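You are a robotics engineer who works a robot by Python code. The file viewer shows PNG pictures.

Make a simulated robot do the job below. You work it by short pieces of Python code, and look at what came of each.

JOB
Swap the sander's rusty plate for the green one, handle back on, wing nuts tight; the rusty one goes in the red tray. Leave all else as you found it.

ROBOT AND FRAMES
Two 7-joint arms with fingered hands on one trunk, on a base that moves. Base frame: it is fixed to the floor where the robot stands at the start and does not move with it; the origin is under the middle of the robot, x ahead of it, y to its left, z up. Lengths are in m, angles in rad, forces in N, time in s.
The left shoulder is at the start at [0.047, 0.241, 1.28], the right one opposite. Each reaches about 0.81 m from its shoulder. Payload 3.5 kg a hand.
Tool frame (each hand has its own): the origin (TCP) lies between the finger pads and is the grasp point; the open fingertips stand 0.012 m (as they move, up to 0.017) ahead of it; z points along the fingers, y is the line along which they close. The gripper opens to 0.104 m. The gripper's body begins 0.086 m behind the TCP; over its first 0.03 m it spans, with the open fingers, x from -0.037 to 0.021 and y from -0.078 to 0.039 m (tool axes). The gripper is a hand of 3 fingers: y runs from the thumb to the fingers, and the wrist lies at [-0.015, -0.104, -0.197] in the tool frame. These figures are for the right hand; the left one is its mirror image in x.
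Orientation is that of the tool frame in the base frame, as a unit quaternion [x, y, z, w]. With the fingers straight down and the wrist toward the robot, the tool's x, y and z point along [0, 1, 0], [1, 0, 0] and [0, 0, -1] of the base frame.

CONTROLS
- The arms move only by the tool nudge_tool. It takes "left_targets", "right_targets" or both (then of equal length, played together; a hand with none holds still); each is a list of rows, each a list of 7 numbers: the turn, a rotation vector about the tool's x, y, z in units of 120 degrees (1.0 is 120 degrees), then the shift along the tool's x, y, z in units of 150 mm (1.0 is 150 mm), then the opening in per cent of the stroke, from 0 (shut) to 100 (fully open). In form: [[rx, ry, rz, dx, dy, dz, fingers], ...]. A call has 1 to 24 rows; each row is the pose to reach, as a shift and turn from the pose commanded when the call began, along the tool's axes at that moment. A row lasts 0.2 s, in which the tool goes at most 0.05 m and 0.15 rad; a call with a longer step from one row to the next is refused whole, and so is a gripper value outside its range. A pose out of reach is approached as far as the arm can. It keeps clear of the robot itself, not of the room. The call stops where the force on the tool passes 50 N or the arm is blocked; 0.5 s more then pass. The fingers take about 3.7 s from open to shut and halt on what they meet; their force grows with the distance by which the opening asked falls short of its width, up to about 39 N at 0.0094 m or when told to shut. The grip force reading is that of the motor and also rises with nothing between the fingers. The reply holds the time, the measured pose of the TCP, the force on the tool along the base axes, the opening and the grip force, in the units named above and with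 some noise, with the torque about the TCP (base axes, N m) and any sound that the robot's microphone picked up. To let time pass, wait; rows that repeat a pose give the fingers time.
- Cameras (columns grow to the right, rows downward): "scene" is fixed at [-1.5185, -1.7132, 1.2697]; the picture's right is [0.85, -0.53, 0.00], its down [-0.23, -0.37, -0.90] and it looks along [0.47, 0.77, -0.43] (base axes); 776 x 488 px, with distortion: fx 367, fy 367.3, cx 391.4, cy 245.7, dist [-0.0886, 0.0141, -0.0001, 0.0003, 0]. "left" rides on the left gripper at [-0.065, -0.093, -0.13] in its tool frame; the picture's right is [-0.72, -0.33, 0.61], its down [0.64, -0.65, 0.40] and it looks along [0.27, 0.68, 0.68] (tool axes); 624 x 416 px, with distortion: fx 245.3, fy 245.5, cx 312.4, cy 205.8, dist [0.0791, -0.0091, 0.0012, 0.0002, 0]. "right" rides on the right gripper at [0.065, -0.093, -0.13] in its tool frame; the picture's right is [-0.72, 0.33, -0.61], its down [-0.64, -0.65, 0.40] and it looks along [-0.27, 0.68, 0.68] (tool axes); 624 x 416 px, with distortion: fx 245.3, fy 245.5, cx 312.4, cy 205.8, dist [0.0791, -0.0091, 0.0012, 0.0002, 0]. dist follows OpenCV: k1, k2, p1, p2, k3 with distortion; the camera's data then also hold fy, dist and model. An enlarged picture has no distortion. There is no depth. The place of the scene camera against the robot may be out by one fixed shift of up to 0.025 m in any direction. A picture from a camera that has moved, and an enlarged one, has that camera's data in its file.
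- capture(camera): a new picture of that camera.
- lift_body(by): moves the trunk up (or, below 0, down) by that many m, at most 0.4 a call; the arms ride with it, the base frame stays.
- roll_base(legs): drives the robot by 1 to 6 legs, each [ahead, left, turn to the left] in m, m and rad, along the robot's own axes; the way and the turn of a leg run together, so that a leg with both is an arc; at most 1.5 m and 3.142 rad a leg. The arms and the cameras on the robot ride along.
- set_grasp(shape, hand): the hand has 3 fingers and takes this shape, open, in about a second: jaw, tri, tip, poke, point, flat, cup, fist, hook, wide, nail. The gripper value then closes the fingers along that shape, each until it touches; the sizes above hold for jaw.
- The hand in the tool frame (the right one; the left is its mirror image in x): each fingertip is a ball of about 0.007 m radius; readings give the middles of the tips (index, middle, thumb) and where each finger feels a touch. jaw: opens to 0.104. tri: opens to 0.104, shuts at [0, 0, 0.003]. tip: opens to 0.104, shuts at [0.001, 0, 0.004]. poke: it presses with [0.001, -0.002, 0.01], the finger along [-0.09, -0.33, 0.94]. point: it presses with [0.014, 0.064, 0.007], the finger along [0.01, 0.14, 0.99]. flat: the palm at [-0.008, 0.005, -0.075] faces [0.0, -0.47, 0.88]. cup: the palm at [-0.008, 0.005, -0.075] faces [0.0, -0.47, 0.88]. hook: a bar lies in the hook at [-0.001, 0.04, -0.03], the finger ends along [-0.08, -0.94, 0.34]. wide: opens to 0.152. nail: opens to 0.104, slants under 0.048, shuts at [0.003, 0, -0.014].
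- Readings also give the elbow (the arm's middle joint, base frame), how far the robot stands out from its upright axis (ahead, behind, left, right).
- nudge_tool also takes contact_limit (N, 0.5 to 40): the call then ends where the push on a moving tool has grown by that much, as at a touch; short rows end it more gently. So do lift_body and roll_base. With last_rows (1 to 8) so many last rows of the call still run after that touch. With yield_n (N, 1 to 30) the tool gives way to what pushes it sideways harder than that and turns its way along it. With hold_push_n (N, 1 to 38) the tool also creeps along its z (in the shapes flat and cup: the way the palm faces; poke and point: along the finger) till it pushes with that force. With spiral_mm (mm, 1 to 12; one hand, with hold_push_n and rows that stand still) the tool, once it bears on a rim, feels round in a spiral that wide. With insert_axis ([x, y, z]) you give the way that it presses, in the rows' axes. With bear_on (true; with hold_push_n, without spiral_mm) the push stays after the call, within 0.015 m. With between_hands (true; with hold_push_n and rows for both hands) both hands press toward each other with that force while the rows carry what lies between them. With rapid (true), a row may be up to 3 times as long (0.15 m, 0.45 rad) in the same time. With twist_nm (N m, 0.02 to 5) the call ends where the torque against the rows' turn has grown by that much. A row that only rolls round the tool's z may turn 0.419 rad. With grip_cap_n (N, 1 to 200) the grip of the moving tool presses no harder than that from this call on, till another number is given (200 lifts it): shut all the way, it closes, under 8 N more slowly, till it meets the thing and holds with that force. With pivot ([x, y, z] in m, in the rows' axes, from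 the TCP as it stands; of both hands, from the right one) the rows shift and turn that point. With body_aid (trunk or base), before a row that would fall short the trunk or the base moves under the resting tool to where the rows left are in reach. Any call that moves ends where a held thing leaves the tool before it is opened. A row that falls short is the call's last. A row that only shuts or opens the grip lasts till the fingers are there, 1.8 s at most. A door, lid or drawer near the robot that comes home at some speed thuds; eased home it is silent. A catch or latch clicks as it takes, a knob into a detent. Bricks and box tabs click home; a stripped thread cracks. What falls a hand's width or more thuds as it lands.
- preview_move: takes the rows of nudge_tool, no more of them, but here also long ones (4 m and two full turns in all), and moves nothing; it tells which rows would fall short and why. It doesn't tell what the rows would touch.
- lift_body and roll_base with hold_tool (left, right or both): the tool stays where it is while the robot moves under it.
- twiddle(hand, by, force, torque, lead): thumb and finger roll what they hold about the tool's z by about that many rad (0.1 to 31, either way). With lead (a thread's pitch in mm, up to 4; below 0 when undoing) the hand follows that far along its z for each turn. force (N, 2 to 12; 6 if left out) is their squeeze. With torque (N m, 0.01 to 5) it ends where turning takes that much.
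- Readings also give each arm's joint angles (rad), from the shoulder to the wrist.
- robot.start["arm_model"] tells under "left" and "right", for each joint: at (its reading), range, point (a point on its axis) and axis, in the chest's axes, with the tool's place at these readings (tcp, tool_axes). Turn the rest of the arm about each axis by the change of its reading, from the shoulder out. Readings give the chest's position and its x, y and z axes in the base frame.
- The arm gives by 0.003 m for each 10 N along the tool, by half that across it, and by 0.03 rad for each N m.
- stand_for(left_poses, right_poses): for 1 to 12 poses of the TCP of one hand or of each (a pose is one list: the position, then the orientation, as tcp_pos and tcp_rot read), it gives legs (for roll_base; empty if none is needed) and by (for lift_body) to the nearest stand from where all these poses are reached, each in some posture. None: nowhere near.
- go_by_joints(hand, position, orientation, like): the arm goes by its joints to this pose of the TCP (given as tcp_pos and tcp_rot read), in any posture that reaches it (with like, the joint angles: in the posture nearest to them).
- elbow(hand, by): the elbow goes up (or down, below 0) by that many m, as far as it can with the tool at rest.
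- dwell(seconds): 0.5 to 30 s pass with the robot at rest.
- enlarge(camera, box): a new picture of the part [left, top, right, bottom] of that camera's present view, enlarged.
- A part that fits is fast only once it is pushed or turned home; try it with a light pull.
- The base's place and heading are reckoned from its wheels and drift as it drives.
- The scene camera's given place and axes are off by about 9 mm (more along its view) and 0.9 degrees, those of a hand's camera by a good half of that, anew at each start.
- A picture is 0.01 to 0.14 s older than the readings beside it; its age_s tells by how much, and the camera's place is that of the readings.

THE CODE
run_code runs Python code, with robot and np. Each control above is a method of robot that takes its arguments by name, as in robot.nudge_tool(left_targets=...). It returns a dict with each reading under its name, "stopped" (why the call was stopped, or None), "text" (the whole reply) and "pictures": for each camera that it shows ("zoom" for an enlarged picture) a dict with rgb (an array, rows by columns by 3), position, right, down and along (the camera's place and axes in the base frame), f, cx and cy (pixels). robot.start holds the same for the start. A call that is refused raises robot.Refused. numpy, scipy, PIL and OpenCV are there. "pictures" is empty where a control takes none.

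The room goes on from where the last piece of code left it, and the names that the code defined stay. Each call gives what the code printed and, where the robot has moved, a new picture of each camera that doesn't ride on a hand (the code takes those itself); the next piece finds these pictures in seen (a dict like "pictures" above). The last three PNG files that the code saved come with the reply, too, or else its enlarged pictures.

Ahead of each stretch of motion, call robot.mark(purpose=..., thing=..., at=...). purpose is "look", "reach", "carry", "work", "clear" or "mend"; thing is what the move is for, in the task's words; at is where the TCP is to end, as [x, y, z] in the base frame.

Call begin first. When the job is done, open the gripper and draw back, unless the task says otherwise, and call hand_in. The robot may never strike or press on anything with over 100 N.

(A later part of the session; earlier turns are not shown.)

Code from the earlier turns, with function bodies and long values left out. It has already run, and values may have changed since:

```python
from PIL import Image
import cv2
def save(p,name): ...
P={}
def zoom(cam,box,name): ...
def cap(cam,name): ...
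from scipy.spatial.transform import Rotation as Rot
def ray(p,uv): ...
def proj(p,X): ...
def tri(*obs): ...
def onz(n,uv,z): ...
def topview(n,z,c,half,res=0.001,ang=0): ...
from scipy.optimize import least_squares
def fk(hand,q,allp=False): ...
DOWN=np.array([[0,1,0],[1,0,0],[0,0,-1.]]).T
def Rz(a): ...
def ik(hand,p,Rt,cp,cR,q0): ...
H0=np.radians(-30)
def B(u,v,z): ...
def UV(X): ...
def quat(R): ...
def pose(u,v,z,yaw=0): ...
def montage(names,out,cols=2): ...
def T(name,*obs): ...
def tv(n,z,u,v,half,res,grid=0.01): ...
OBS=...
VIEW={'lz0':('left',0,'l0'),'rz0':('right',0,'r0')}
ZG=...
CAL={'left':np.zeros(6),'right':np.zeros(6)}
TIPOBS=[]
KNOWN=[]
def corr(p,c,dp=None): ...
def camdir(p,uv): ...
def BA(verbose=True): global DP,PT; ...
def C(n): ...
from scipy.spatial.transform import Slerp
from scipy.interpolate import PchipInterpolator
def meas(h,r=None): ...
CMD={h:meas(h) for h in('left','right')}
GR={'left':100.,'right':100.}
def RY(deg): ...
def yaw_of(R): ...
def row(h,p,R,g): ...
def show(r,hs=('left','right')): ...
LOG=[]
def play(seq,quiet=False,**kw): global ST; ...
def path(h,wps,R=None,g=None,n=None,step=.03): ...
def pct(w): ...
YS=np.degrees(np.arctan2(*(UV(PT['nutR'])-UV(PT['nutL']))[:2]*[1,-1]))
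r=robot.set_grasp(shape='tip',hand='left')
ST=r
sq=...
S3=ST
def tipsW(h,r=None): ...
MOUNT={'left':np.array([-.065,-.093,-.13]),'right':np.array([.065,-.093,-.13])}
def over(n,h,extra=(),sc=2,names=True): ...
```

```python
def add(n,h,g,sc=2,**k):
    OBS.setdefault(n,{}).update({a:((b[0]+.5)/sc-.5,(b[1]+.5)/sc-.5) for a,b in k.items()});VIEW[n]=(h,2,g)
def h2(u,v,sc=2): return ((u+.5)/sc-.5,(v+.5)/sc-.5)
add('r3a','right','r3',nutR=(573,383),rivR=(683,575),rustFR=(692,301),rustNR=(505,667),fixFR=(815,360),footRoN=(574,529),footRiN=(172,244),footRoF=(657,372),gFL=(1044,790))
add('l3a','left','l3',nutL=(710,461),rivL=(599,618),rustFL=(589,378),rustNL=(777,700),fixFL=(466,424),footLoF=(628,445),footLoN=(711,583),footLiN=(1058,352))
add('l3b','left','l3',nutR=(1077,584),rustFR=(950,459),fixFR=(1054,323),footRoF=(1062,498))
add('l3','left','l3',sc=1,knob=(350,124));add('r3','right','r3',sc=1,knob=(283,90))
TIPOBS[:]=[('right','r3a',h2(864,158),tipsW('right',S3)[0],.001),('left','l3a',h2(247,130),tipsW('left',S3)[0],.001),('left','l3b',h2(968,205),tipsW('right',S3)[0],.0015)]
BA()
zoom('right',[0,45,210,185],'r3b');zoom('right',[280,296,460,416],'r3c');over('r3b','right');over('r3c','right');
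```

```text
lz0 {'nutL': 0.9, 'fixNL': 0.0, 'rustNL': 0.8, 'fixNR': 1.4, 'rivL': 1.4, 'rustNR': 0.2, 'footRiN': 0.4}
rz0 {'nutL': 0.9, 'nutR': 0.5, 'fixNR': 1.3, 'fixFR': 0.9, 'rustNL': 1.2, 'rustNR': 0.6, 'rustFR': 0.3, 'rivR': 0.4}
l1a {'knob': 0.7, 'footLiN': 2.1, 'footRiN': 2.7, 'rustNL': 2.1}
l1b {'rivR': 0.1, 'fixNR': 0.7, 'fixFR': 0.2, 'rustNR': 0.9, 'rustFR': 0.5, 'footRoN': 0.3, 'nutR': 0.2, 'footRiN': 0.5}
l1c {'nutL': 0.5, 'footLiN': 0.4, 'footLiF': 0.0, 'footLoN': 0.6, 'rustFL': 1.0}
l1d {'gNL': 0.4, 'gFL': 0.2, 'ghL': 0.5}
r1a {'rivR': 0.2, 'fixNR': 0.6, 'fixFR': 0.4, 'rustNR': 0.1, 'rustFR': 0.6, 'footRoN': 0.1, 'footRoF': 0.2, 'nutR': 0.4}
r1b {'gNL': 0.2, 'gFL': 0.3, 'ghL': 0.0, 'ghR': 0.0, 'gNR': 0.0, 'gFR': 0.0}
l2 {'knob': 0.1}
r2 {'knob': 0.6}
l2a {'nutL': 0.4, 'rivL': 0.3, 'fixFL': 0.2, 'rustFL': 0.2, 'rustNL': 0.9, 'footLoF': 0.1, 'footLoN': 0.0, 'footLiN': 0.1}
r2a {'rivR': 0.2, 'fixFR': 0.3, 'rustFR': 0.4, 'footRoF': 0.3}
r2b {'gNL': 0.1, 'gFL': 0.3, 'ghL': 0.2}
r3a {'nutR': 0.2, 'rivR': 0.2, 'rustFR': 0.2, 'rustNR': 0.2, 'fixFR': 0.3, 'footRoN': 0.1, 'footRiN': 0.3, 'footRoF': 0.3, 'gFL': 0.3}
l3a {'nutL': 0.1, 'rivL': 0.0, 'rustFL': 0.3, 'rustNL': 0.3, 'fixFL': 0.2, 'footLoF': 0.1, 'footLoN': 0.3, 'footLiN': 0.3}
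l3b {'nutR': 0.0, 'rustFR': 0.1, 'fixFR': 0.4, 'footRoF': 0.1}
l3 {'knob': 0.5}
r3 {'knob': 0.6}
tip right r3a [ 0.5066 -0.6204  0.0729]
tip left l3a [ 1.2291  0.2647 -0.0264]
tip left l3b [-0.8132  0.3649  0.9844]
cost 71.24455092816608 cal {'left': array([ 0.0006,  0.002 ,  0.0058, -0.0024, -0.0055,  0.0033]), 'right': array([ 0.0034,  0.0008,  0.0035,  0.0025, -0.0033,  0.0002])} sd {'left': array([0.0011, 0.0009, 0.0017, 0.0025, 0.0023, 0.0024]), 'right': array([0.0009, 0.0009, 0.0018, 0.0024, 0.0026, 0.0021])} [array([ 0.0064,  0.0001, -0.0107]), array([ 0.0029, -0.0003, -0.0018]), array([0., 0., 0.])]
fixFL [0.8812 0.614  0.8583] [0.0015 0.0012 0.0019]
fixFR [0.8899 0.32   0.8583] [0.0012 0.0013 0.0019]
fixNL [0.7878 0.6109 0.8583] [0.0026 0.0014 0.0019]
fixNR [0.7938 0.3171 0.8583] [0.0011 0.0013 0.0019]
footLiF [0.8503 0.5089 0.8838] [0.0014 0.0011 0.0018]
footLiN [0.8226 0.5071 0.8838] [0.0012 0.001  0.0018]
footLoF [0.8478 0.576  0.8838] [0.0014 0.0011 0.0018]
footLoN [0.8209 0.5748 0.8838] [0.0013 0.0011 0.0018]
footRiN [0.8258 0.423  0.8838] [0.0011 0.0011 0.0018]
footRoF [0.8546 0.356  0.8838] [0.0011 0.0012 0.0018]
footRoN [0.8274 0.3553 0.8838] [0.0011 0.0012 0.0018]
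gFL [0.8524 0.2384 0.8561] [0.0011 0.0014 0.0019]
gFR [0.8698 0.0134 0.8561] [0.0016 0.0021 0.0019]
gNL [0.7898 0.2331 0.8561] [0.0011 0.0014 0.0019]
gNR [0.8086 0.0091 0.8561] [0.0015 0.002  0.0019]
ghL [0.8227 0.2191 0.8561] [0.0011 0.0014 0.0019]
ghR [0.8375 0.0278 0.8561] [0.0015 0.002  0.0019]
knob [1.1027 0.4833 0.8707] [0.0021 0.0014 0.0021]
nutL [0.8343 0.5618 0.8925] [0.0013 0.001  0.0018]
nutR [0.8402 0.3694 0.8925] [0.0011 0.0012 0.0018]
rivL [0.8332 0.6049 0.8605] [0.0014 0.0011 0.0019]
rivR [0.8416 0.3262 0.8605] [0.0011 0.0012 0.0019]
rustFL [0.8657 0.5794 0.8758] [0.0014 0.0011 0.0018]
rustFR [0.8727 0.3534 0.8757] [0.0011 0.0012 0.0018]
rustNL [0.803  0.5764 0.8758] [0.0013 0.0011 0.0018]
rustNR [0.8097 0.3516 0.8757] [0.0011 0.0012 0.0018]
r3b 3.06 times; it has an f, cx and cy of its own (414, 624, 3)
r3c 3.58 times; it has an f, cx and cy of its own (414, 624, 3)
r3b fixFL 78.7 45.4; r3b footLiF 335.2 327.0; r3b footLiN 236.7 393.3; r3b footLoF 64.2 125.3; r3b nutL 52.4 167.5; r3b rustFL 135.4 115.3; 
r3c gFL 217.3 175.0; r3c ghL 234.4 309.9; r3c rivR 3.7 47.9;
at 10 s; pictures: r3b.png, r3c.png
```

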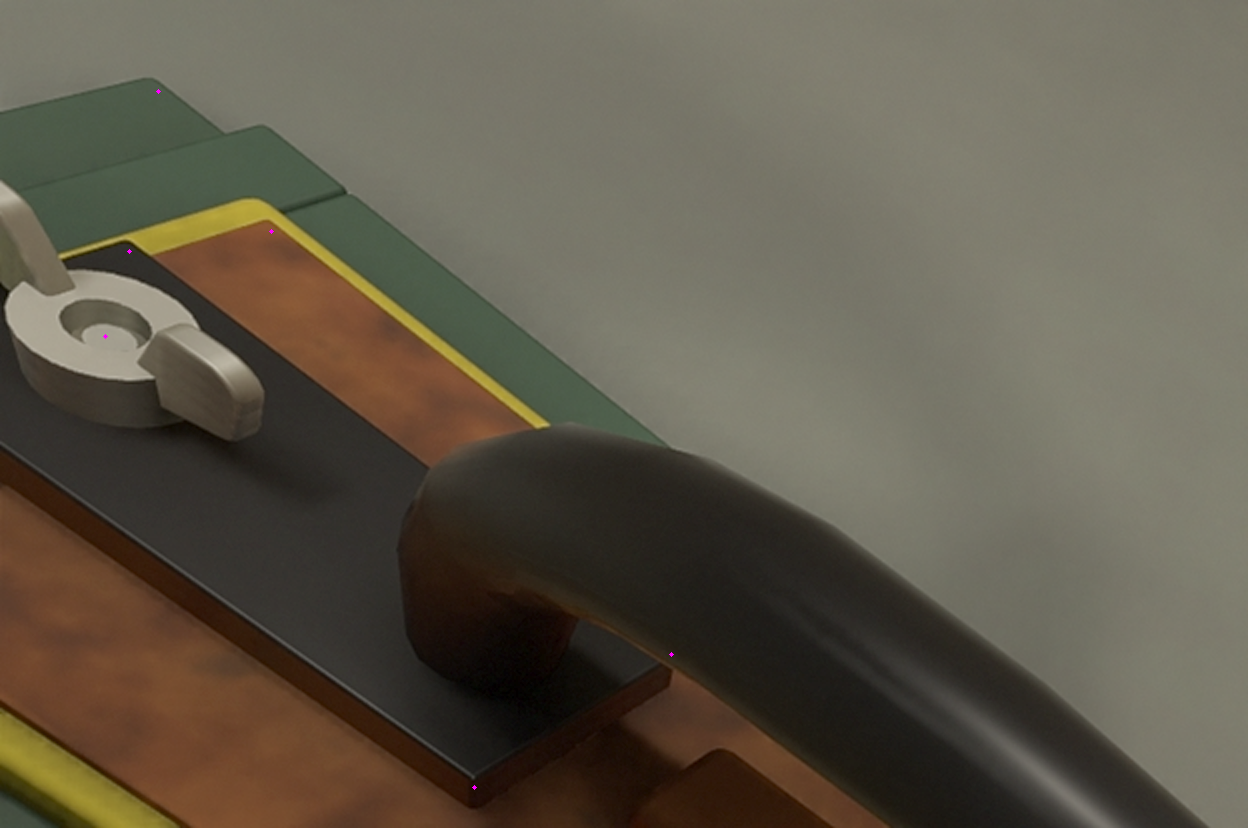

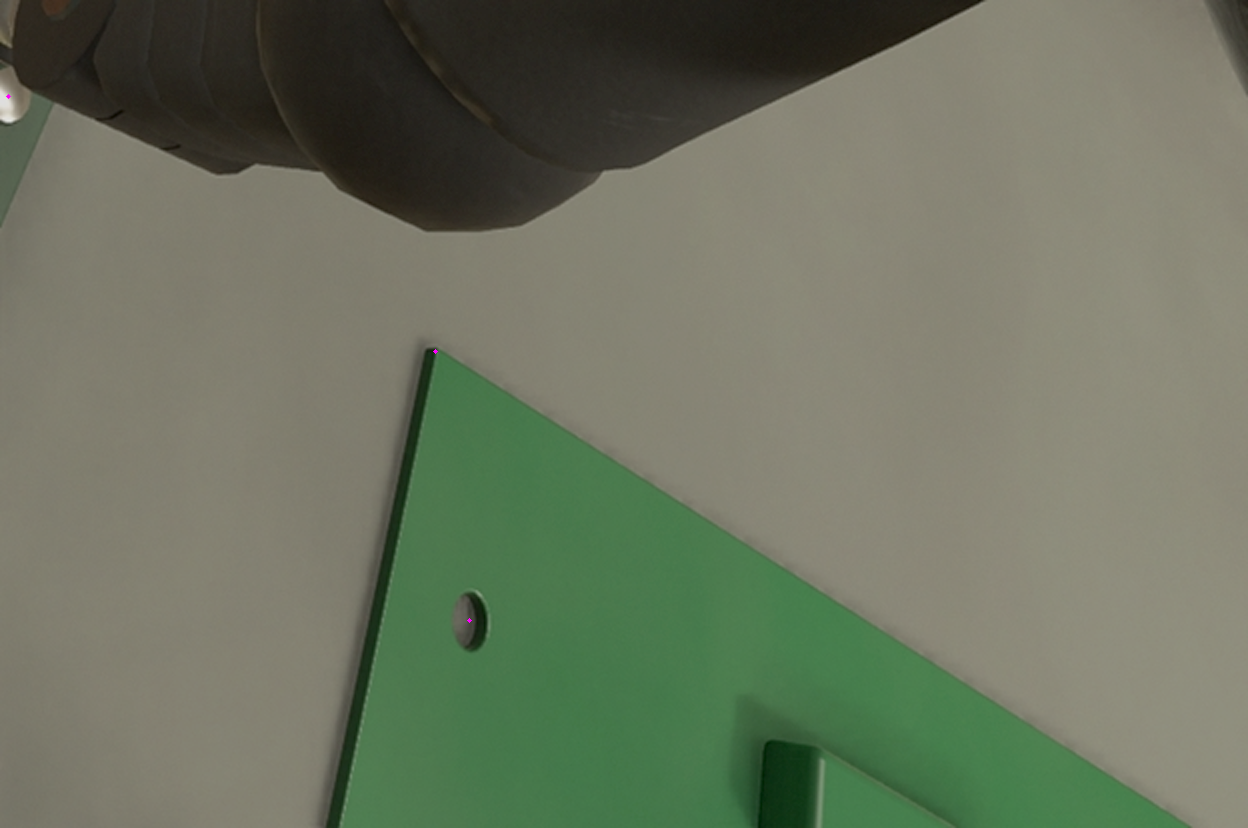

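```python
add('r3b','right','r3',nutL=(106,325),rustFL=(269,219),fixFL=(152,77),footLoF=(128,240),footLiN=(474,778),footLiF=(668,658))
add('r3c','right','r3',gFL=(437,348),ghL=(471,621))
for k in ['footLiN','footRiN','rustNL']: del OBS['l1a'][k]
def corr(p,c,dp=None):
    Rc=np.array([p['right'],p['down'],p['along']]).T;q=dict(p)
    q['position']=p['position']+Rc@c[:3];Rn=Rc@Rot.from_rotvec(c[3:6]).as_matrix()
    if dp is not None: q['position']=q['position']+dp[:3];Rn=Rot.from_rotvec(dp[3:]).as_matrix()@Rn
    if len(c)>6:
        q['f']=p['f']*(1+c[6])
        if 'fy' in p:q['fy']=p['fy']*(1+c[6])
    q['right'],q['down'],q['along']=Rn.T;return q
def BA(verbose=True,sf=.003,sp=.0003,sr=.0007,only=None):
    global PT,DP
    names=sorted({k for o in OBS.values() for k in o});grp=sorted({VIEW[n][2] for n in OBS})
    X0=[]
    for k in names:
        ob=[(n,o[k]) for n,o in OBS.items() if k in o]
        X0.append(PT[k] if k in PT else tri(*ob)[0] if len({VIEW[n][2] for n,_ in ob})>1 else onz(*ob[0],.88))
    D={n:np.array([camdir(P[n],uv) for uv in o.values()]) for n,o in OBS.items()};I={n:[names.index(k) for k in o] for n,o in OBS.items()}
    TD=[(h,n,camdir(P[n],uv),X,s) for h,n,uv,X,s in TIPOBS]
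    ng=len(grp)
    def un(x): return {'left':x[:7],'right':x[7:14]},[x[14:17],x[17:20],np.zeros(3)],x[20:20+6*ng].reshape(-1,6),x[20+6*ng:].reshape(-1,3)
    c0=np.array([.58,.1,0])
    def fs(d,k): d=d*[1,1,1+k];return d/np.linalg.norm(d,axis=-1,keepdims=True)
    def f(x,rep=False):
        c,s,dp,X=un(x);R_=[]
        for n in OBS:
            h,k,g=VIEW[n];q=corr(P[n],c[h],dp[grp.index(g)]);Rc=np.array([q['right'],q['down'],q['along']])
            Y=(X[I[n]]-c0)@Rz(s[k][2]).T+c0+np.r_[s[k][:2],0];v=(Y-q['position'])@Rc.T;ds=np.linalg.norm(v,axis=1)[:,None]
            e=v-fs(D[n],c[h][6])*ds;R_.append((e/np.sqrt(.0002**2+(ds*.001)**2)).ravel())
            if rep: print(n,{k:round(float(np.linalg.norm(a))*1e3,1) for k,a in zip(OBS[n],e)})
        for h,n,d,Y,sg in TD:
            q=corr(P[n],c[h]);v=np.array([q['right'],q['down'],q['along']])@(Y-q['position']);e=v-fs(d,c[h][6])*np.linalg.norm(v);R_.append(e/sg)
            if rep: print('tip',h,n,e*1e3)
        for k,ax,val,sg in KNOWN: R_.append([(UV(X[names.index(k)])[ax]-val)/sg])
        for h in c: R_.append(c[h]/np.r_[[.003,.003,.0045],[.006]*3,sf])
        for k in (0,1): R_.append(s[k]/[.01,.01,.02])
        R_.append((dp/np.r_[[sp]*3,[sr]*3]).ravel())
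        for g in ZG:
            z=X[[names.index(k) for k in g if k in names],2];R_.append((z-z.mean())/.0001)
        return np.concatenate(R_)
    s=least_squares(f,np.r_[np.zeros(20+6*ng),np.ravel(X0)],x_scale=.001,loss='soft_l1',f_scale=2,max_nfev=15)
    c,st,dp,X=un(s.x);sd=np.sqrt(np.diag(np.linalg.pinv(s.jac.T@s.jac)));sc,_,_,sX=un(sd)
    CAL.update(c);PT={k:X[i] for i,k in enumerate(names)};DP=dict(zip(grp,dp))
    if verbose: f(s.x,True);print({k:(v*1e3).round(1) for k,v in DP.items()})
    print('cost',s.cost,'cal',c,'sd',sc,st)
    for i,k in enumerate(names):
        if only is None or k in only: print(k,UV(X[i]),sX[i])
KEY=['nutL','nutR','ghL','ghR','rustNR','footRoN']
BA(only=KEY,sf=.006)
BA(False,only=KEY,sf=.0001)
```

```text
lz0 {'nutL': 0.9, 'fixNL': 0.0, 'rustNL': 1.0, 'fixNR': 1.7, 'rivL': 1.4, 'rustNR': 0.3, 'footRiN': 0.2}
rz0 {'nutL': 1.2, 'nutR': 0.6, 'fixNR': 1.4, 'fixFR': 1.0, 'rustNL': 1.3, 'rustNR': 0.6, 'rustFR': 0.3, 'rivR': 0.4}
l1a {'knob': 1.0}
l1b {'rivR': 0.1, 'fixNR': 0.6, 'fixFR': 0.1, 'rustNR': 0.7, 'rustFR': 0.5, 'footRoN': 0.1, 'nutR': 0.2, 'footRiN': 0.3}
l1c {'nutL': 0.4, 'footLiN': 0.5, 'footLiF': 0.6, 'footLoN': 0.3, 'rustFL': 0.7}
l1d {'gNL': 0.4, 'gFL': 0.4, 'ghL': 0.4}
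r1a {'rivR': 0.2, 'fixNR': 0.6, 'fixFR': 0.4, 'rustNR': 0.2, 'rustFR': 0.6, 'footRoN': 0.2, 'footRoF': 0.2, 'nutR': 0.5}
r1b {'gNL': 0.1, 'gFL': 0.3, 'ghL': 0.1, 'ghR': 0.0, 'gNR': 0.0, 'gFR': 0.0}
l2 {'knob': 0.2}
r2 {'knob': 0.6}
l2a {'nutL': 0.3, 'rivL': 0.3, 'fixFL': 0.3, 'rustFL': 0.2, 'rustNL': 0.5, 'footLoF': 0.1, 'footLoN': 0.1, 'footLiN': 0.1}
r2a {'rivR': 0.1, 'fixFR': 0.3, 'rustFR': 0.4, 'footRoF': 0.2}
r2b {'gNL': 0.2, 'gFL': 0.2, 'ghL': 0.2}
r3a {'nutR': 0.2, 'rivR': 0.2, 'rustFR': 0.2, 'rustNR': 0.1, 'fixFR': 0.3, 'footRoN': 0.0, 'footRiN': 0.1, 'footRoF': 0.3, 'gFL': 0.4}
l3a {'nutL': 0.2, 'rivL': 0.0, 'rustFL': 0.3, 'rustNL': 0.1, 'fixFL': 0.1, 'footLoF': 0.2, 'footLoN': 0.2, 'footLiN': 0.4}
l3b {'nutR': 0.1, 'rustFR': 0.1, 'fixFR': 0.3, 'footRoF': 0.2}
l3 {'knob': 0.5}
r3 {'knob': 0.7}
r3b {'nutL': 0.1, 'rustFL': 0.3, 'fixFL': 0.4, 'footLoF': 0.1, 'footLiN': 0.1, 'footLiF': 0.2}
r3c {'gFL': 0.2, 'ghL': 0.2}
tip right r3a [ 0.729  -0.7485  0.091 ]
tip left l3a [ 1.2531  0.5693 -0.0532]
tip left l3b [-0.4708  0.2668  0.6004]
{'l0': array([-0. , -0.1, -0. , -0.5,  0.2, -0.4]), 'l1': array([-0.1, -0.1,  0. , -0.3, -0. , -0. ]), 'l2': array([ 0.1,  0.3,  0. ,  0.5, -0.1,  0.2]), 'l3': array([ 0.2,  0. ,  0.1,  0.1, -0.4,  0.1]), 'r0': array([ 0. ,  0.1,  0.1,  0.3, -0.2,  0.3]), 'r1': array([ 0.1,  0.1,  0.2,  0.4, -0.6,  0. ]), 'r2': array([-0.1, -0.1,  0. , -0.2,  0.5,  0. ]), 'r3': array([-0.1, -0.1, -0.4, -0.2,  0.4, -0.4])}
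cost 45.31925347466026 cal {'left': array([ 0.0005,  0.0018,  0.0066, -0.002 , -0.0052,  0.0041,  0.0002]), 'right': array([ 0.0028,  0.0013,  0.0041,  0.004 , -0.0015, -0.0007,  0.0017])} sd {'left': array([0.0011, 0.0008, 0.0018, 0.0023, 0.0022, 0.0021, 0.0036]), 'right': array([0.0009, 0.0009, 0.0019, 0.0023, 0.0023, 0.0018, 0.0036])} [array([ 0.0083,  0.0005, -0.0116]), array([ 0.0034,  0.0006, -0.0035]), array([0., 0., 0.])]
footRoN [0.828  0.3549 0.8827] [0.0011 0.0011 0.0017]
ghL [0.8234 0.2185 0.8552] [0.0012 0.0013 0.0018]
ghR [0.8391 0.0272 0.8552] [0.0015 0.0017 0.0018]
nutL [0.8353 0.562  0.8912] [0.0013 0.001  0.0017]
nutR [0.841  0.369  0.8912] [0.0011 0.0011 0.0017]
rustNR [0.8103 0.3512 0.8746] [0.0011 0.0011 0.0017]
cost 45.43042135862015 cal {'left': array([ 0.0005,  0.0018,  0.0066, -0.0022, -0.0051,  0.0043,  0.    ]), 'right': array([ 0.0028,  0.0012,  0.0043,  0.0035, -0.0018, -0.0007,  0.    ])} sd {'left': array([0.001 , 0.0008, 0.0017, 0.0021, 0.002 , 0.0021, 0.0001]), 'right': array([0.0009, 0.0008, 0.0018, 0.002 , 0.0022, 0.0018, 0.0001])} [array([ 0.008 ,  0.0005, -0.0114]), array([ 0.0034,  0.0006, -0.0035]), array([0., 0., 0.])]
footRoN [0.8279 0.3549 0.8828] [0.0011 0.0011 0.0017]
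ghL [0.8233 0.2186 0.8554] [0.0011 0.0013 0.0018]
ghR [0.8389 0.0273 0.8554] [0.0014 0.0017 0.0018]
nutL [0.8352 0.562  0.8913] [0.0012 0.001  0.0017]
nutR [0.8409 0.369  0.8913] [0.0011 0.0011 0.0017]
rustNR [0.8102 0.3512 0.8747] [0.0011 0.0011 0.0017]
at 10 s; pictures: none, as the robot has not moved
```

```python
play({'right':path('right',[B(.8405,.369,.912)],RY(YS),pct(.028),n=5)})
S4=ST;cap('left','l4');cap('right','r4')
zoom('right',[215,185,380,295],'r4a');zoom('left',[489,70,624,160],'l4b');zoom('right',[0,0,240,160],'r4b')
over('r4a','right',tipsW('right'));over('l4b','left',tipsW('right'));over('r4b','right');
```

```text
t 11.4 stopped None
right uvz [0.8391 0.3691 0.9118] yaw 1.8 zax [-0.0072 -0.0006 -1.    ] F [0.2 0.  0. ] M [0.01 0.03 0.01] w 0.0268 g 0.0 [[0.0004, 0.0214, 0.0038], [-0.0092, -0.0038, -0.0469], [0.0002, -0.0218, 0.0033]]
   > right joints allow a turn about the tool's z of: [0.524, -4.189]
r4a 3.80 times; it has an f, cx and cy of its own (414, 624, 3)
l4b 4.77 times; it has an f, cx and cy of its own (414, 624, 3)
r4b 2.69 times; it has an f, cx and cy of its own (414, 624, 3)
r4a fixFR 424.5 289.8; r4a footRoF 333.6 288.8; r4a footRoN 283.4 401.7; r4a nutR 281.9 294.4; r4a rustFR 350.7 243.1; r4a x0 365.3 191.3; r4a x1 572.0 246.0; r4a x2 281.9 384.4; 
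l4b fixFR 477.0 151.8; l4b footRoF 485.6 286.3; l4b nutR 496.2 353.4; l4b rustFR 398.1 256.4; l4b x0 380.9 245.3; 
r4b fixFL 36.7 18.9; r4b footLiF 303.6 309.7; r4b footLiN 200.1 363.3; r4b footLoF 15.3 76.2; r4b rustFL 94.4 81.6;
at 11 s; pictures: scene, r4a.png, l4b.png, r4b.png
```

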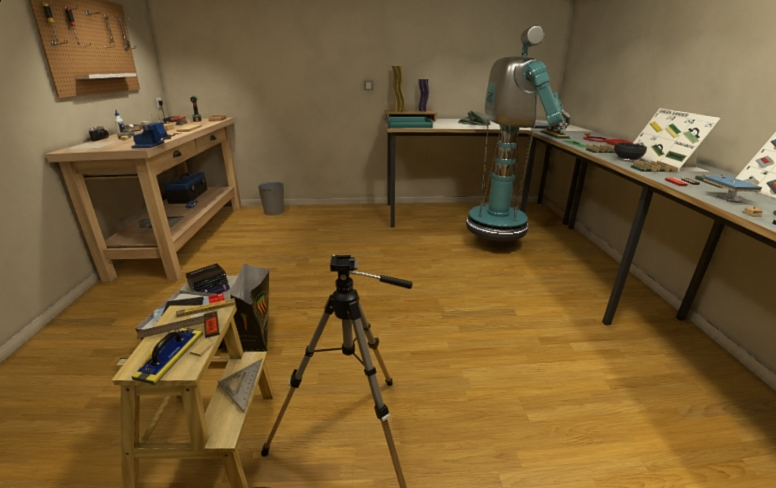

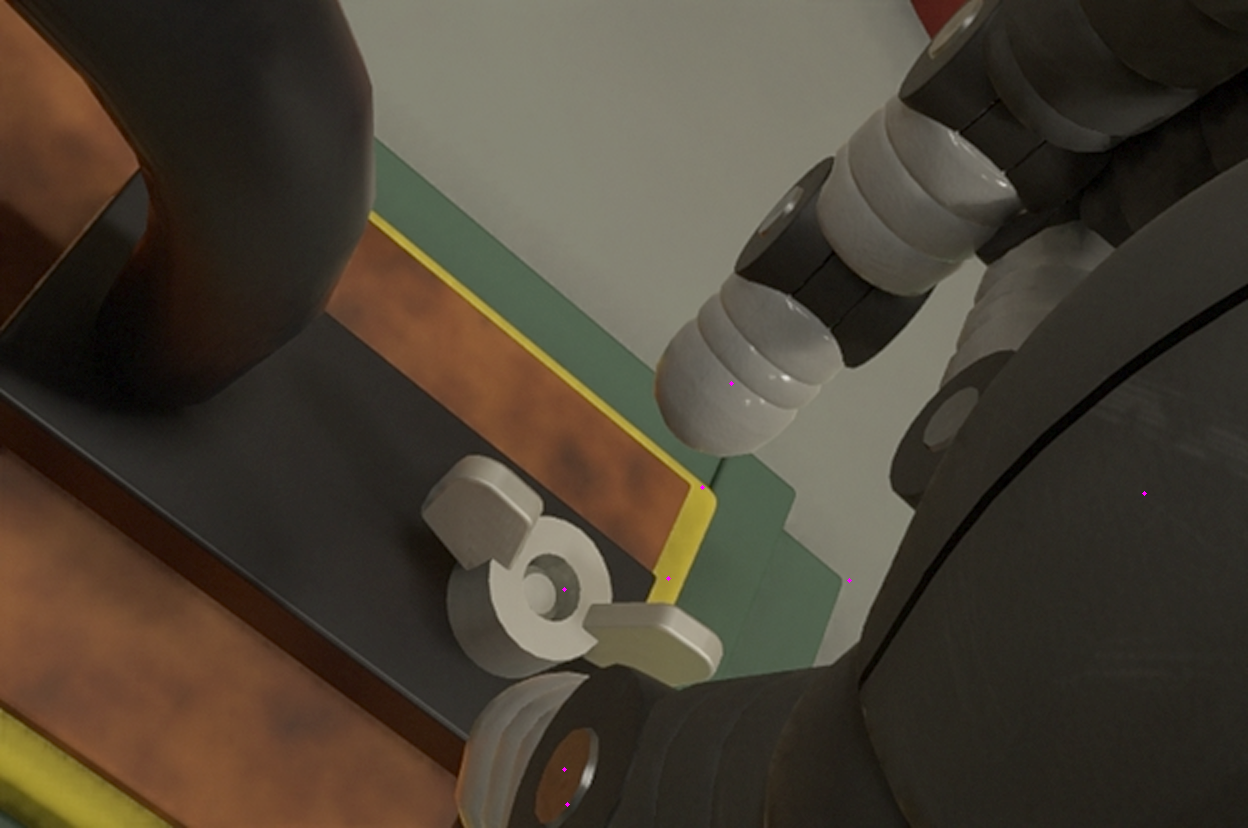

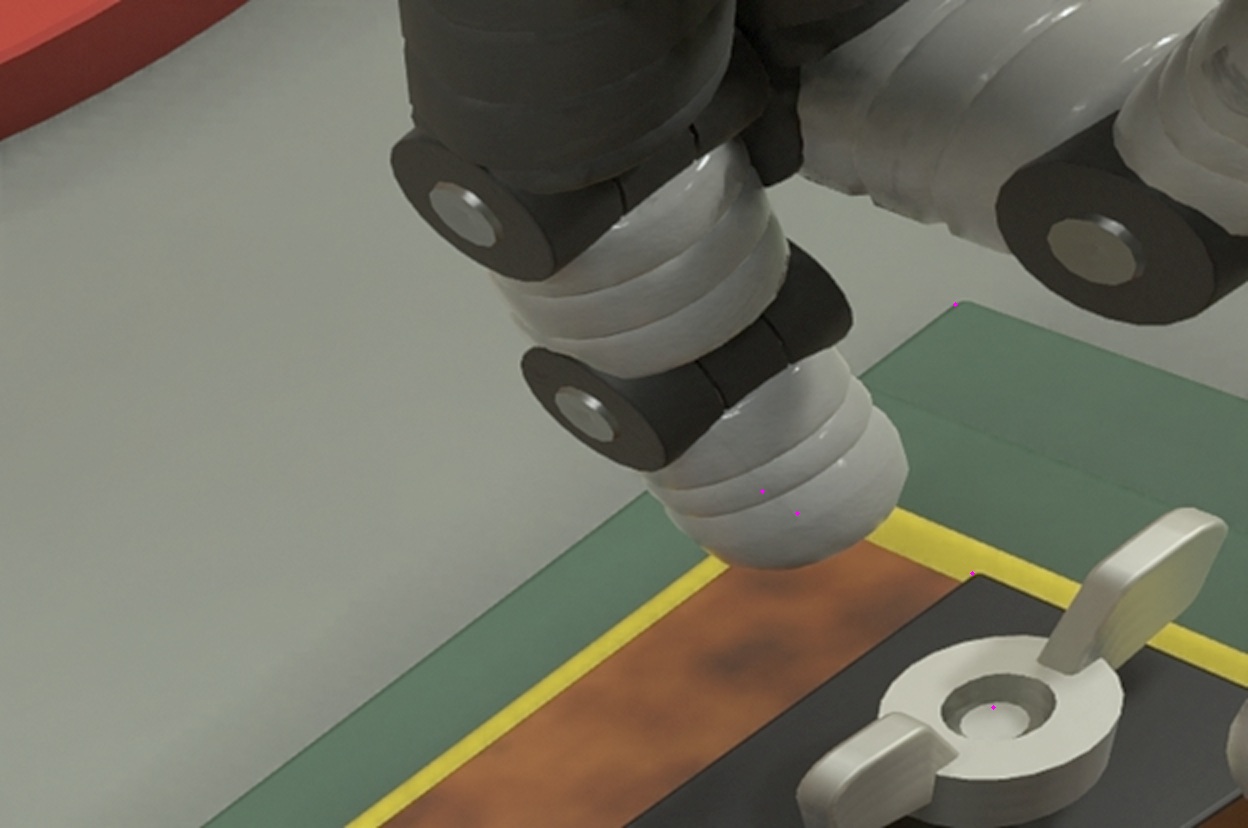

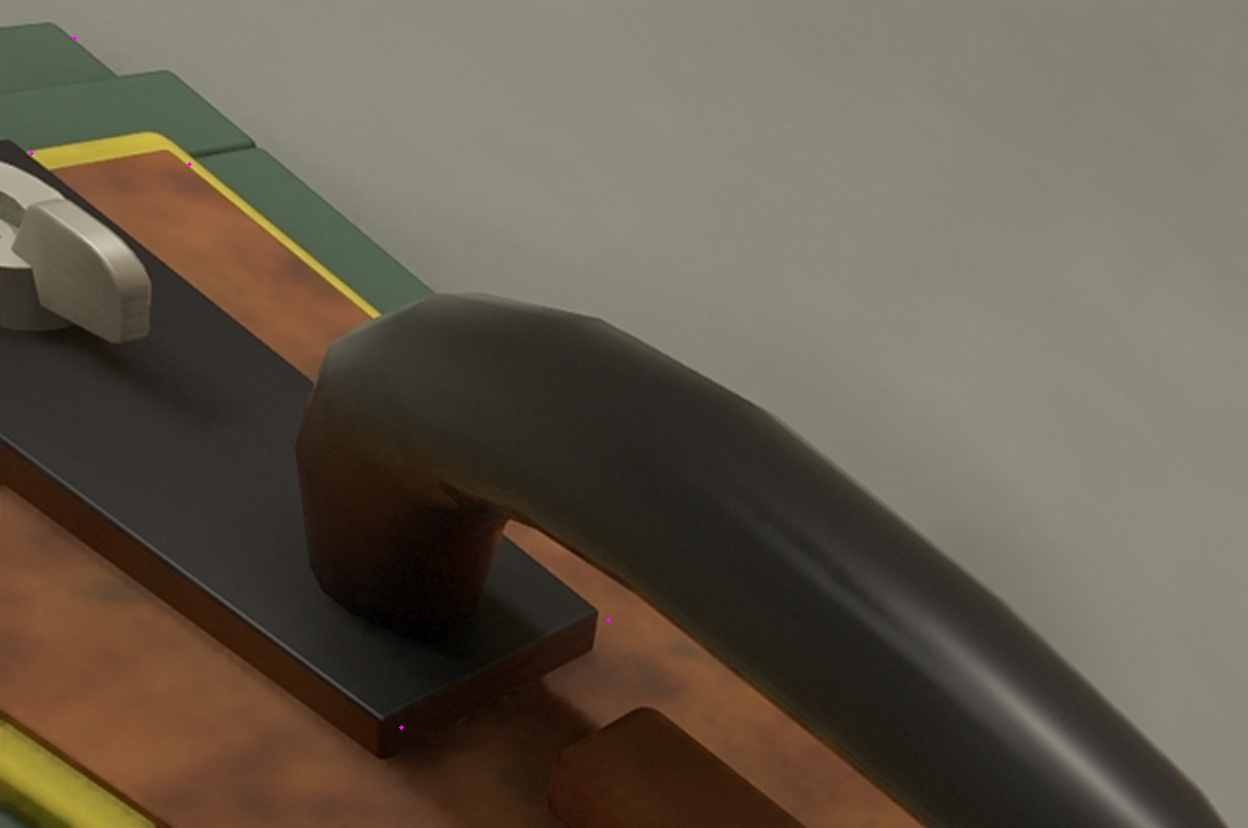

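```python
add('r4a','right','r4',nutR=(551,587),rustFR=(692,484),fixFR=(843,578),footRoF=(655,573))
add('r4b','right','r4',fixFL=(54,22),rustFL=(168,150),footLoF=(10,140),footLiN=(383,720),footLiF=(596,609))
add('l4b','left','l4',nutR=(998,707),fixFR=(962,300),footRoF=(978,574))
TIPOBS+=[('right','r4a',h2(726,387),tipsW('right',S4)[0],.001),('left','l4b',h2(789,474),tipsW('right',S4)[0],.0015)]
BA(only=KEY,sp=.0005)
def camtcp(h,n):
    p=P[n];Rc=np.array([p['right'],p['down'],p['along']]).T
    s=1 if h=='right' else -1
    M=np.array([[-.7193,.3246*s,-.6143*s],[-.6402*s,-.6532,.4042],[-.2701*s,.6840,.6776]]).T;U,_,V=np.linalg.svd(Rc@M.T);R=U@V
    return p['position']-R@MOUNT[h],R
for n in ['l3','l3a','l4','l4b']: print(n,UV(camtcp('left',n)[0]),UV(camtcp('left',n)[1][:,2]))
print(UV(S3['left_tcp_pos']),UV(S4['left_tcp_pos']))
for n in ['r3','r4','r4a']: print(n,UV(camtcp('right',n)[0]),UV(camtcp('right',n)[1][:,2]))
print(UV(S3['right_tcp_pos']),UV(S4['right_tcp_pos']))
zoom('scene',[520,85,610,145],'sz')
save(P['l4'],'l4.png')
```

```text
lz0 {'nutL': 1.0, 'fixNL': 0.0, 'rustNL': 1.1, 'fixNR': 1.8, 'rivL': 1.4, 'rustNR': 0.2, 'footRiN': 0.2}
rz0 {'nutL': 1.3, 'nutR': 0.6, 'fixNR': 1.4, 'fixFR': 0.9, 'rustNL': 1.2, 'rustNR': 0.6, 'rustFR': 0.3, 'rivR': 0.4}
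l1a {'knob': 0.9}
l1b {'rivR': 0.1, 'fixNR': 0.7, 'fixFR': 0.1, 'rustNR': 0.6, 'rustFR': 0.5, 'footRoN': 0.1, 'nutR': 0.2, 'footRiN': 0.3}
l1c {'nutL': 0.3, 'footLiN': 0.5, 'footLiF': 0.4, 'footLoN': 0.3, 'rustFL': 0.6}
l1d {'gNL': 0.4, 'gFL': 0.4, 'ghL': 0.4}
r1a {'rivR': 0.2, 'fixNR': 0.7, 'fixFR': 0.4, 'rustNR': 0.1, 'rustFR': 0.6, 'footRoN': 0.2, 'footRoF': 0.2, 'nutR': 0.4}
r1b {'gNL': 0.1, 'gFL': 0.3, 'ghL': 0.1, 'ghR': 0.0, 'gNR': 0.0, 'gFR': 0.0}
l2 {'knob': 0.2}
r2 {'knob': 0.5}
l2a {'nutL': 0.2, 'rivL': 0.3, 'fixFL': 0.3, 'rustFL': 0.2, 'rustNL': 0.5, 'footLoF': 0.0, 'footLoN': 0.1, 'footLiN': 0.1}
r2a {'rivR': 0.2, 'fixFR': 0.3, 'rustFR': 0.4, 'footRoF': 0.2}
r2b {'gNL': 0.2, 'gFL': 0.2, 'ghL': 0.2}
r3a {'nutR': 0.2, 'rivR': 0.2, 'rustFR': 0.2, 'rustNR': 0.1, 'fixFR': 0.3, 'footRoN': 0.0, 'footRiN': 0.1, 'footRoF': 0.3, 'gFL': 0.4}
l3a {'nutL': 0.2, 'rivL': 0.1, 'rustFL': 0.3, 'rustNL': 0.1, 'fixFL': 0.1, 'footLoF': 0.2, 'footLoN': 0.2, 'footLiN': 0.4}
l3b {'nutR': 0.1, 'rustFR': 0.2, 'fixFR': 0.1, 'footRoF': 0.1}
l3 {'knob': 0.5}
r3 {'knob': 0.7}
r3b {'nutL': 0.2, 'rustFL': 0.2, 'fixFL': 0.2, 'footLoF': 0.1, 'footLiN': 0.1, 'footLiF': 0.5}
r3c {'gFL': 0.2, 'ghL': 0.2}
r4a {'nutR': 0.1, 'rustFR': 0.1, 'fixFR': 0.1, 'footRoF': 0.2}
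r4b {'fixFL': 0.3, 'rustFL': 0.2, 'footLoF': 0.0, 'footLiN': 0.1, 'footLiF': 0.2}
l4b {'nutR': 0.0, 'fixFR': 0.1, 'footRoF': 0.2}
tip right r3a [ 0.6058 -0.5104  0.0629]
tip left l3a [ 1.3273  0.4832 -0.0439]
tip left l3b [-0.1307  0.0314  0.1468]
tip right r4a [ 0.3583 -0.1452  0.0191]
tip left l4b [-0.5868  0.8444  0.8517]
{'l0': array([-0.1, -0.4,  0. , -0.5,  0.2, -0.3]), 'l1': array([-0.2, -0.3,  0.1, -0.2, -0.1,  0. ]), 'l2': array([ 0.2,  0.4,  0. ,  0.3, -0.1,  0.2]), 'l3': array([ 0.2,  0. ,  0.1,  0.2, -0.2,  0. ]), 'l4': array([ 0.2,  0.1, -0. ,  0.1, -0.1,  0.1]), 'r0': array([ 0.1,  0.4,  0.2,  0.3, -0.2,  0.3]), 'r1': array([ 0.2,  0.3,  0.5,  0.3, -0.4, -0. ]), 'r2': array([-0.2, -0.1,  0.1, -0.1,  0.3,  0.1]), 'r3': array([-0.2,  0.3, -0.5,  0.1,  0.2, -0.2]), 'r4': array([-0.1, -1. , -0.5, -0.4,  0.3, -0.1])}
cost 49.218631640601096 cal {'left': array([ 0.0006,  0.0019,  0.0072, -0.0026, -0.0059,  0.004 ,  0.0002]), 'right': array([ 0.0029,  0.001 ,  0.0051,  0.0031, -0.0015, -0.0014,  0.0003])} sd {'left': array([0.0011, 0.0008, 0.0016, 0.0024, 0.0022, 0.0022, 0.0025]), 'right': array([0.0007, 0.0007, 0.0018, 0.0023, 0.0022, 0.0019, 0.0024])} [array([ 0.0094,  0.0009, -0.0119]), array([ 0.0039,  0.0006, -0.0035]), array([0., 0., 0.])]
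footRoN [0.8286 0.3549 0.8817] [0.0009 0.0011 0.0017]
ghL [0.8239 0.2183 0.8543] [0.0009 0.0013 0.0017]
ghR [0.8397 0.0264 0.8543] [0.0014 0.0018 0.0017]
nutL [0.8358 0.5626 0.8902] [0.0011 0.001  0.0017]
nutR [0.8415 0.3691 0.8902] [0.0009 0.0011 0.0017]
rustNR [0.8108 0.3512 0.8736] [0.0009 0.0011 0.0017]
l3 [0.8315 0.5574 1.0141] [ 0.0008  0.0006 -1.    ]
l3a [0.8315 0.5574 1.0141] [ 0.0008  0.0006 -1.    ]
l4 [0.8314 0.5575 1.0142] [ 0.0004  0.0006 -1.    ]
l4b [0.8314 0.5575 1.0142] [ 0.0004  0.0006 -1.    ]
[0.8316 0.5564 1.0141] [0.8315 0.5565 1.0141]
r3 [0.8376 0.371  0.9563] [-0.0066 -0.     -1.    ]
r4 [0.8394 0.3711 0.9127] [-0.0077  0.0011 -1.    ]
r4a [0.8394 0.3711 0.9127] [-0.0077  0.0011 -1.    ]
[0.8368 0.3697 0.957 ] [0.8391 0.3691 0.9118]
sz 7.36 times; it has an f, cx and cy of its own (487, 776, 3)
at 11 s; pictures: sz.png, l4.png
```

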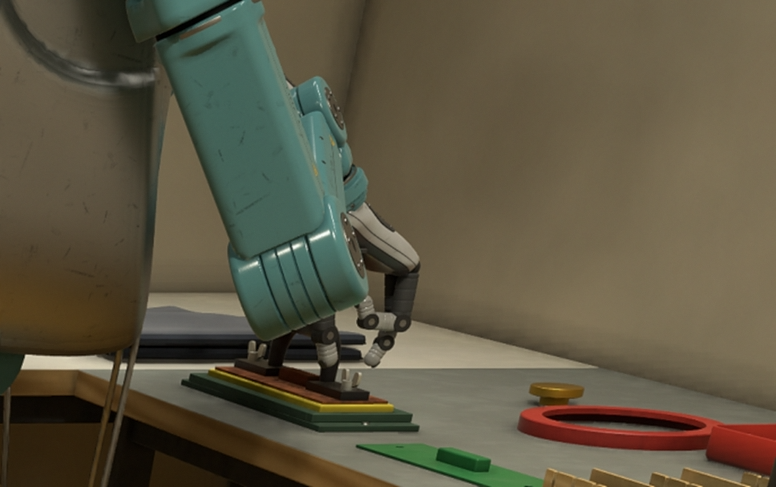

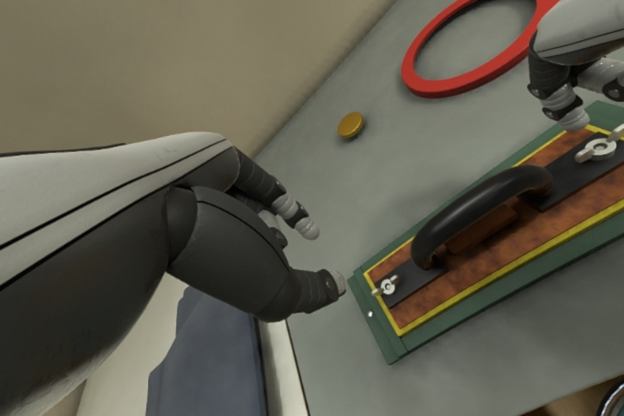

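```python
NR=np.array([.8415,.3688])
zs=[.908,.904,.901,.899,.897,.896,.895,.894,.893,.892,.891,.890,.889]
r=play({'right':[(B(*NR,z),RY(YS),pct(.0185)) for z in zs]},contact_limit=2.0)
S5=ST;cap('right','r5')
zoom('right',[250,205,370,285],'r5a');zoom('left',[519,100,624,170],'l5b');zoom('scene',[530,110,590,148],'sz')
montage(['r5a','l5b'],'m.png')
```

```text
t 14.8 stopped stopped in row 13 (right hand): the force on the tool changed by as much as was asked; the commanded pose now lies on the row's line, as far along as the tool got
right uvz [0.8415 0.3683 0.8923] yaw 1.8 zax [-0.0072 -0.0006 -1.    ] F [0.6 0.6 1.1] M [ 0.   -0.02  0.03] w 0.0195 g 0.0 [[0.0001, 0.0162, 0.004], [-0.0088, -0.0041, -0.0485], [-0.0002, -0.0161, 0.0029]]
   > right_touch: [[-0.0002, 0.0168, 0.0104], -, -]
   > right joints allow a turn about the tool's z of: [0.698, -4.189]
   > stopped in row 13 (right hand): the force on the tool changed by as much as was asked; the commanded pose now lies on the row's line, as far along as the tool got
r5a 5.22 times; it has an f, cx and cy of its own (414, 624, 3)
l5b 6.17 times; it has an f, cx and cy of its own (414, 624, 3)
sz 11.76 times; it has an f, cx and cy of its own (487, 776, 3)
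at 15 s; pictures: scene, l5b.png, sz.png, m.png
```

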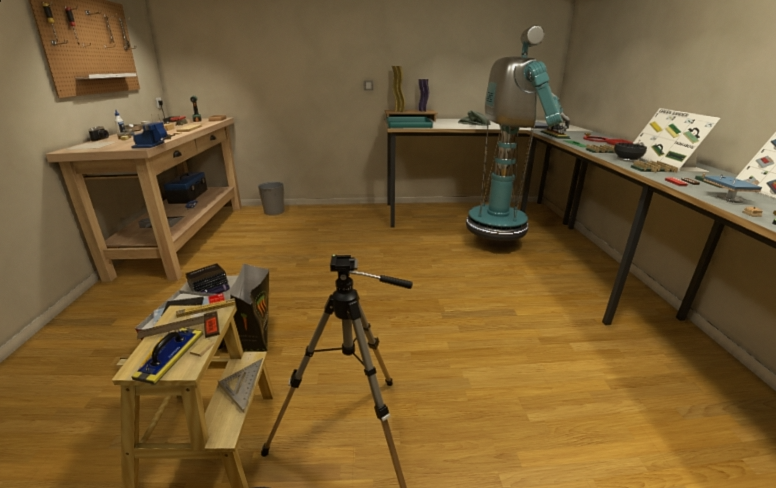

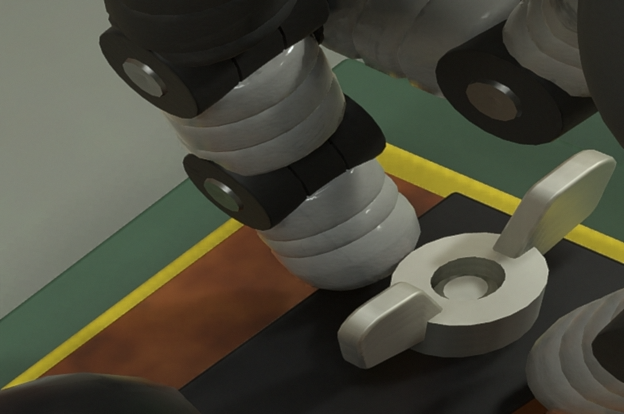

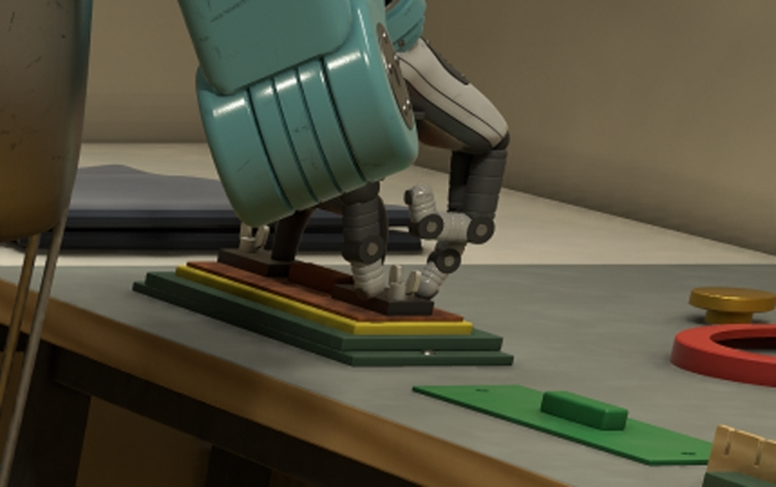

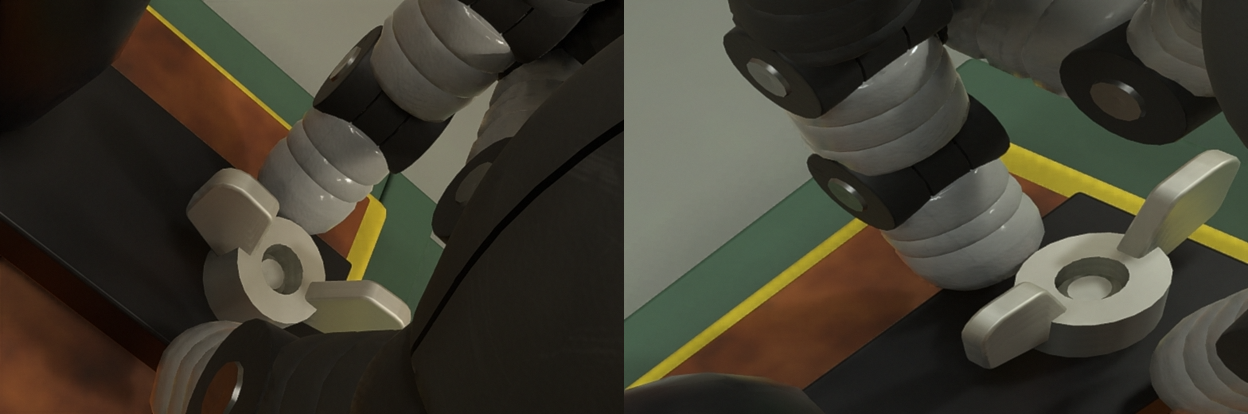

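```python
add('r5a','right','r5',sc=1,nutR=(283,270),footRoF=(351,262))
KNOWN.append(('footRoF',2,.8819,.0007))
print(UV(onz(corr(P['r5a'],CAL['right']),(283,270),.8903)),UV(camtcp('right','r5a')[0]))
robot.mark(purpose='work',thing='right wing nut',at=B(*NR,.8932).tolist())
r=play({'right':[(B(.842,.3688,.8932),RY(YS),0)]*3},grip_cap_n=20)
zoom('right',[250,205,370,285],'ra');zoom('left',[519,100,624,170],'lb')
montage(['ra','lb'],'m.png')
```

```text
[0.8415 0.3696 0.8903] [0.8428 0.37   0.8894]
t 16.0 stopped None
right uvz [0.8421 0.3703 0.8927] yaw 1.8 zax [ 0.0054  0.0015 -1.    ] F [0.6 1.4 0.6] M [-0.   -0.01  0.02] w 0.0099 g 10.0 [[0.0006, 0.011, 0.0037], [-0.009, -0.003, -0.0502], [0.0002, -0.0116, 0.0021]]
   > left_mean force: [-0.11, -0.17, -0.45]
   > right_mean force: [0.19, -0.28, 0.04]
   > right_touch: [[-0.0008, 0.008, 0.005], -, [-0.0022, -0.0061, 0.0044]]
   > right joints allow a turn about the tool's z of: [0.698, -4.189]
ra 5.22 times; it has an f, cx and cy of its own (414, 624, 3)
lb 6.17 times; it has an f, cx and cy of its own (414, 624, 3)
at 16 s; pictures: scene, ra.png, lb.png, m.png
```

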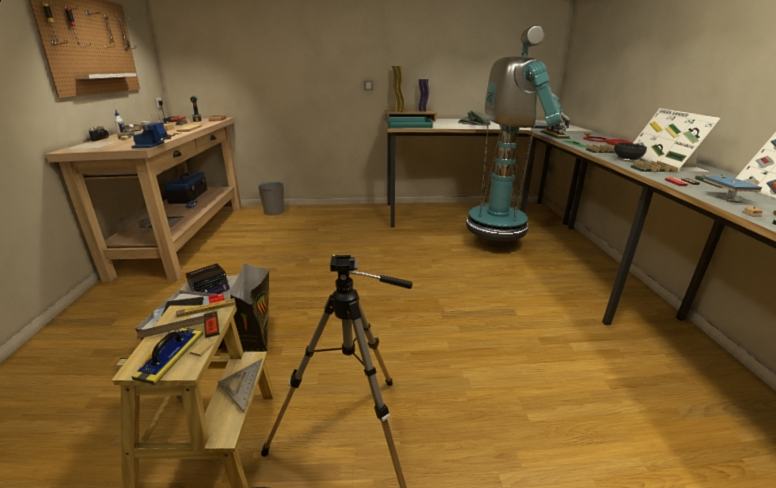

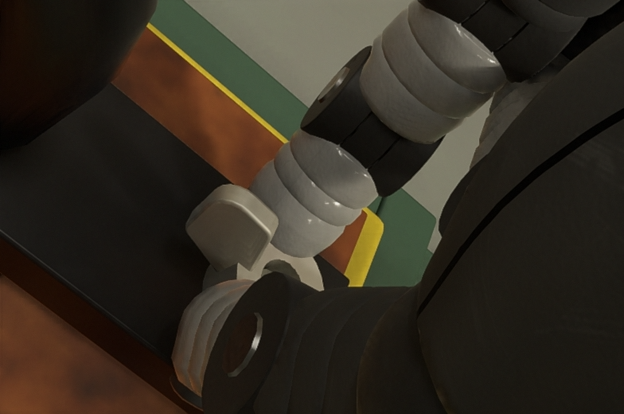

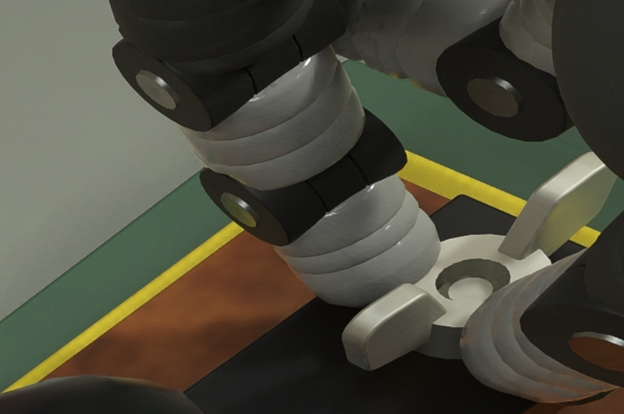

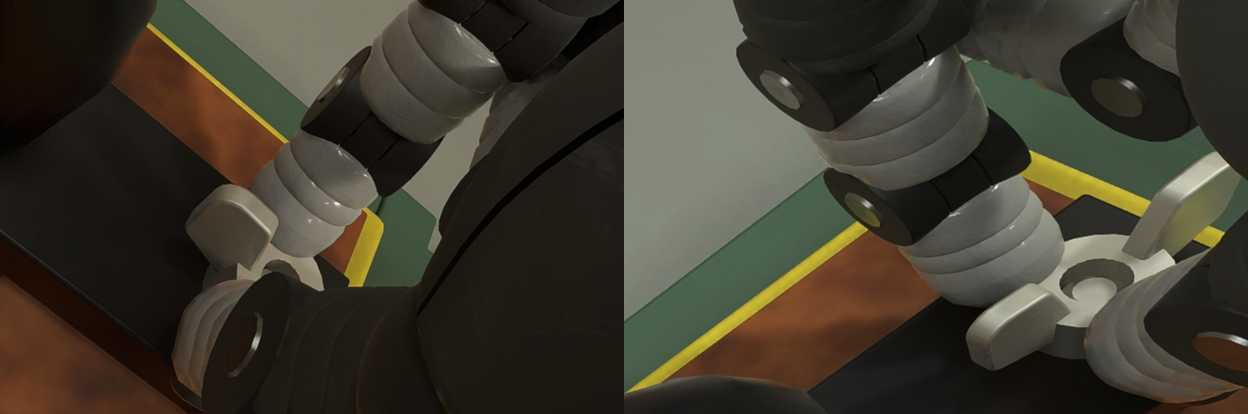

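```python
r=play({'right':[(B(.842,.3685,.8932),RY(YS+a),0) for a in (4,9,14,18,20)]},twist_nm=0.6)
zoom('right',[250,205,370,285],'ra');zoom('left',[519,100,624,170],'lb')
montage(['ra','lb'],'m.png')
```

```text
t 17.5 stopped None
right uvz [0.84   0.3727 0.8966] yaw 21.8 zax [ 0.0058  0.0107 -0.9999] F [-1.2  4.9  7.3] M [ 0.09 -0.    0.03] w 0.0059 g 19.7 [[0.0014, 0.0062, 0.0029], [-0.0081, -0.0017, -0.0573], [0.0003, -0.005, 0.0009]]
   > right_touch: [[0.0, 0.0037, 0.0059], -, [0.0006, -0.0026, 0.0043]]
   > right joints allow a turn about the tool's z of: [1.047, -3.84]
ra 5.22 times; it has an f, cx and cy of its own (414, 624, 3)
lb 6.17 times; it has an f, cx and cy of its own (414, 624, 3)
at 18 s; pictures: scene, ra.png, lb.png, m.png
```

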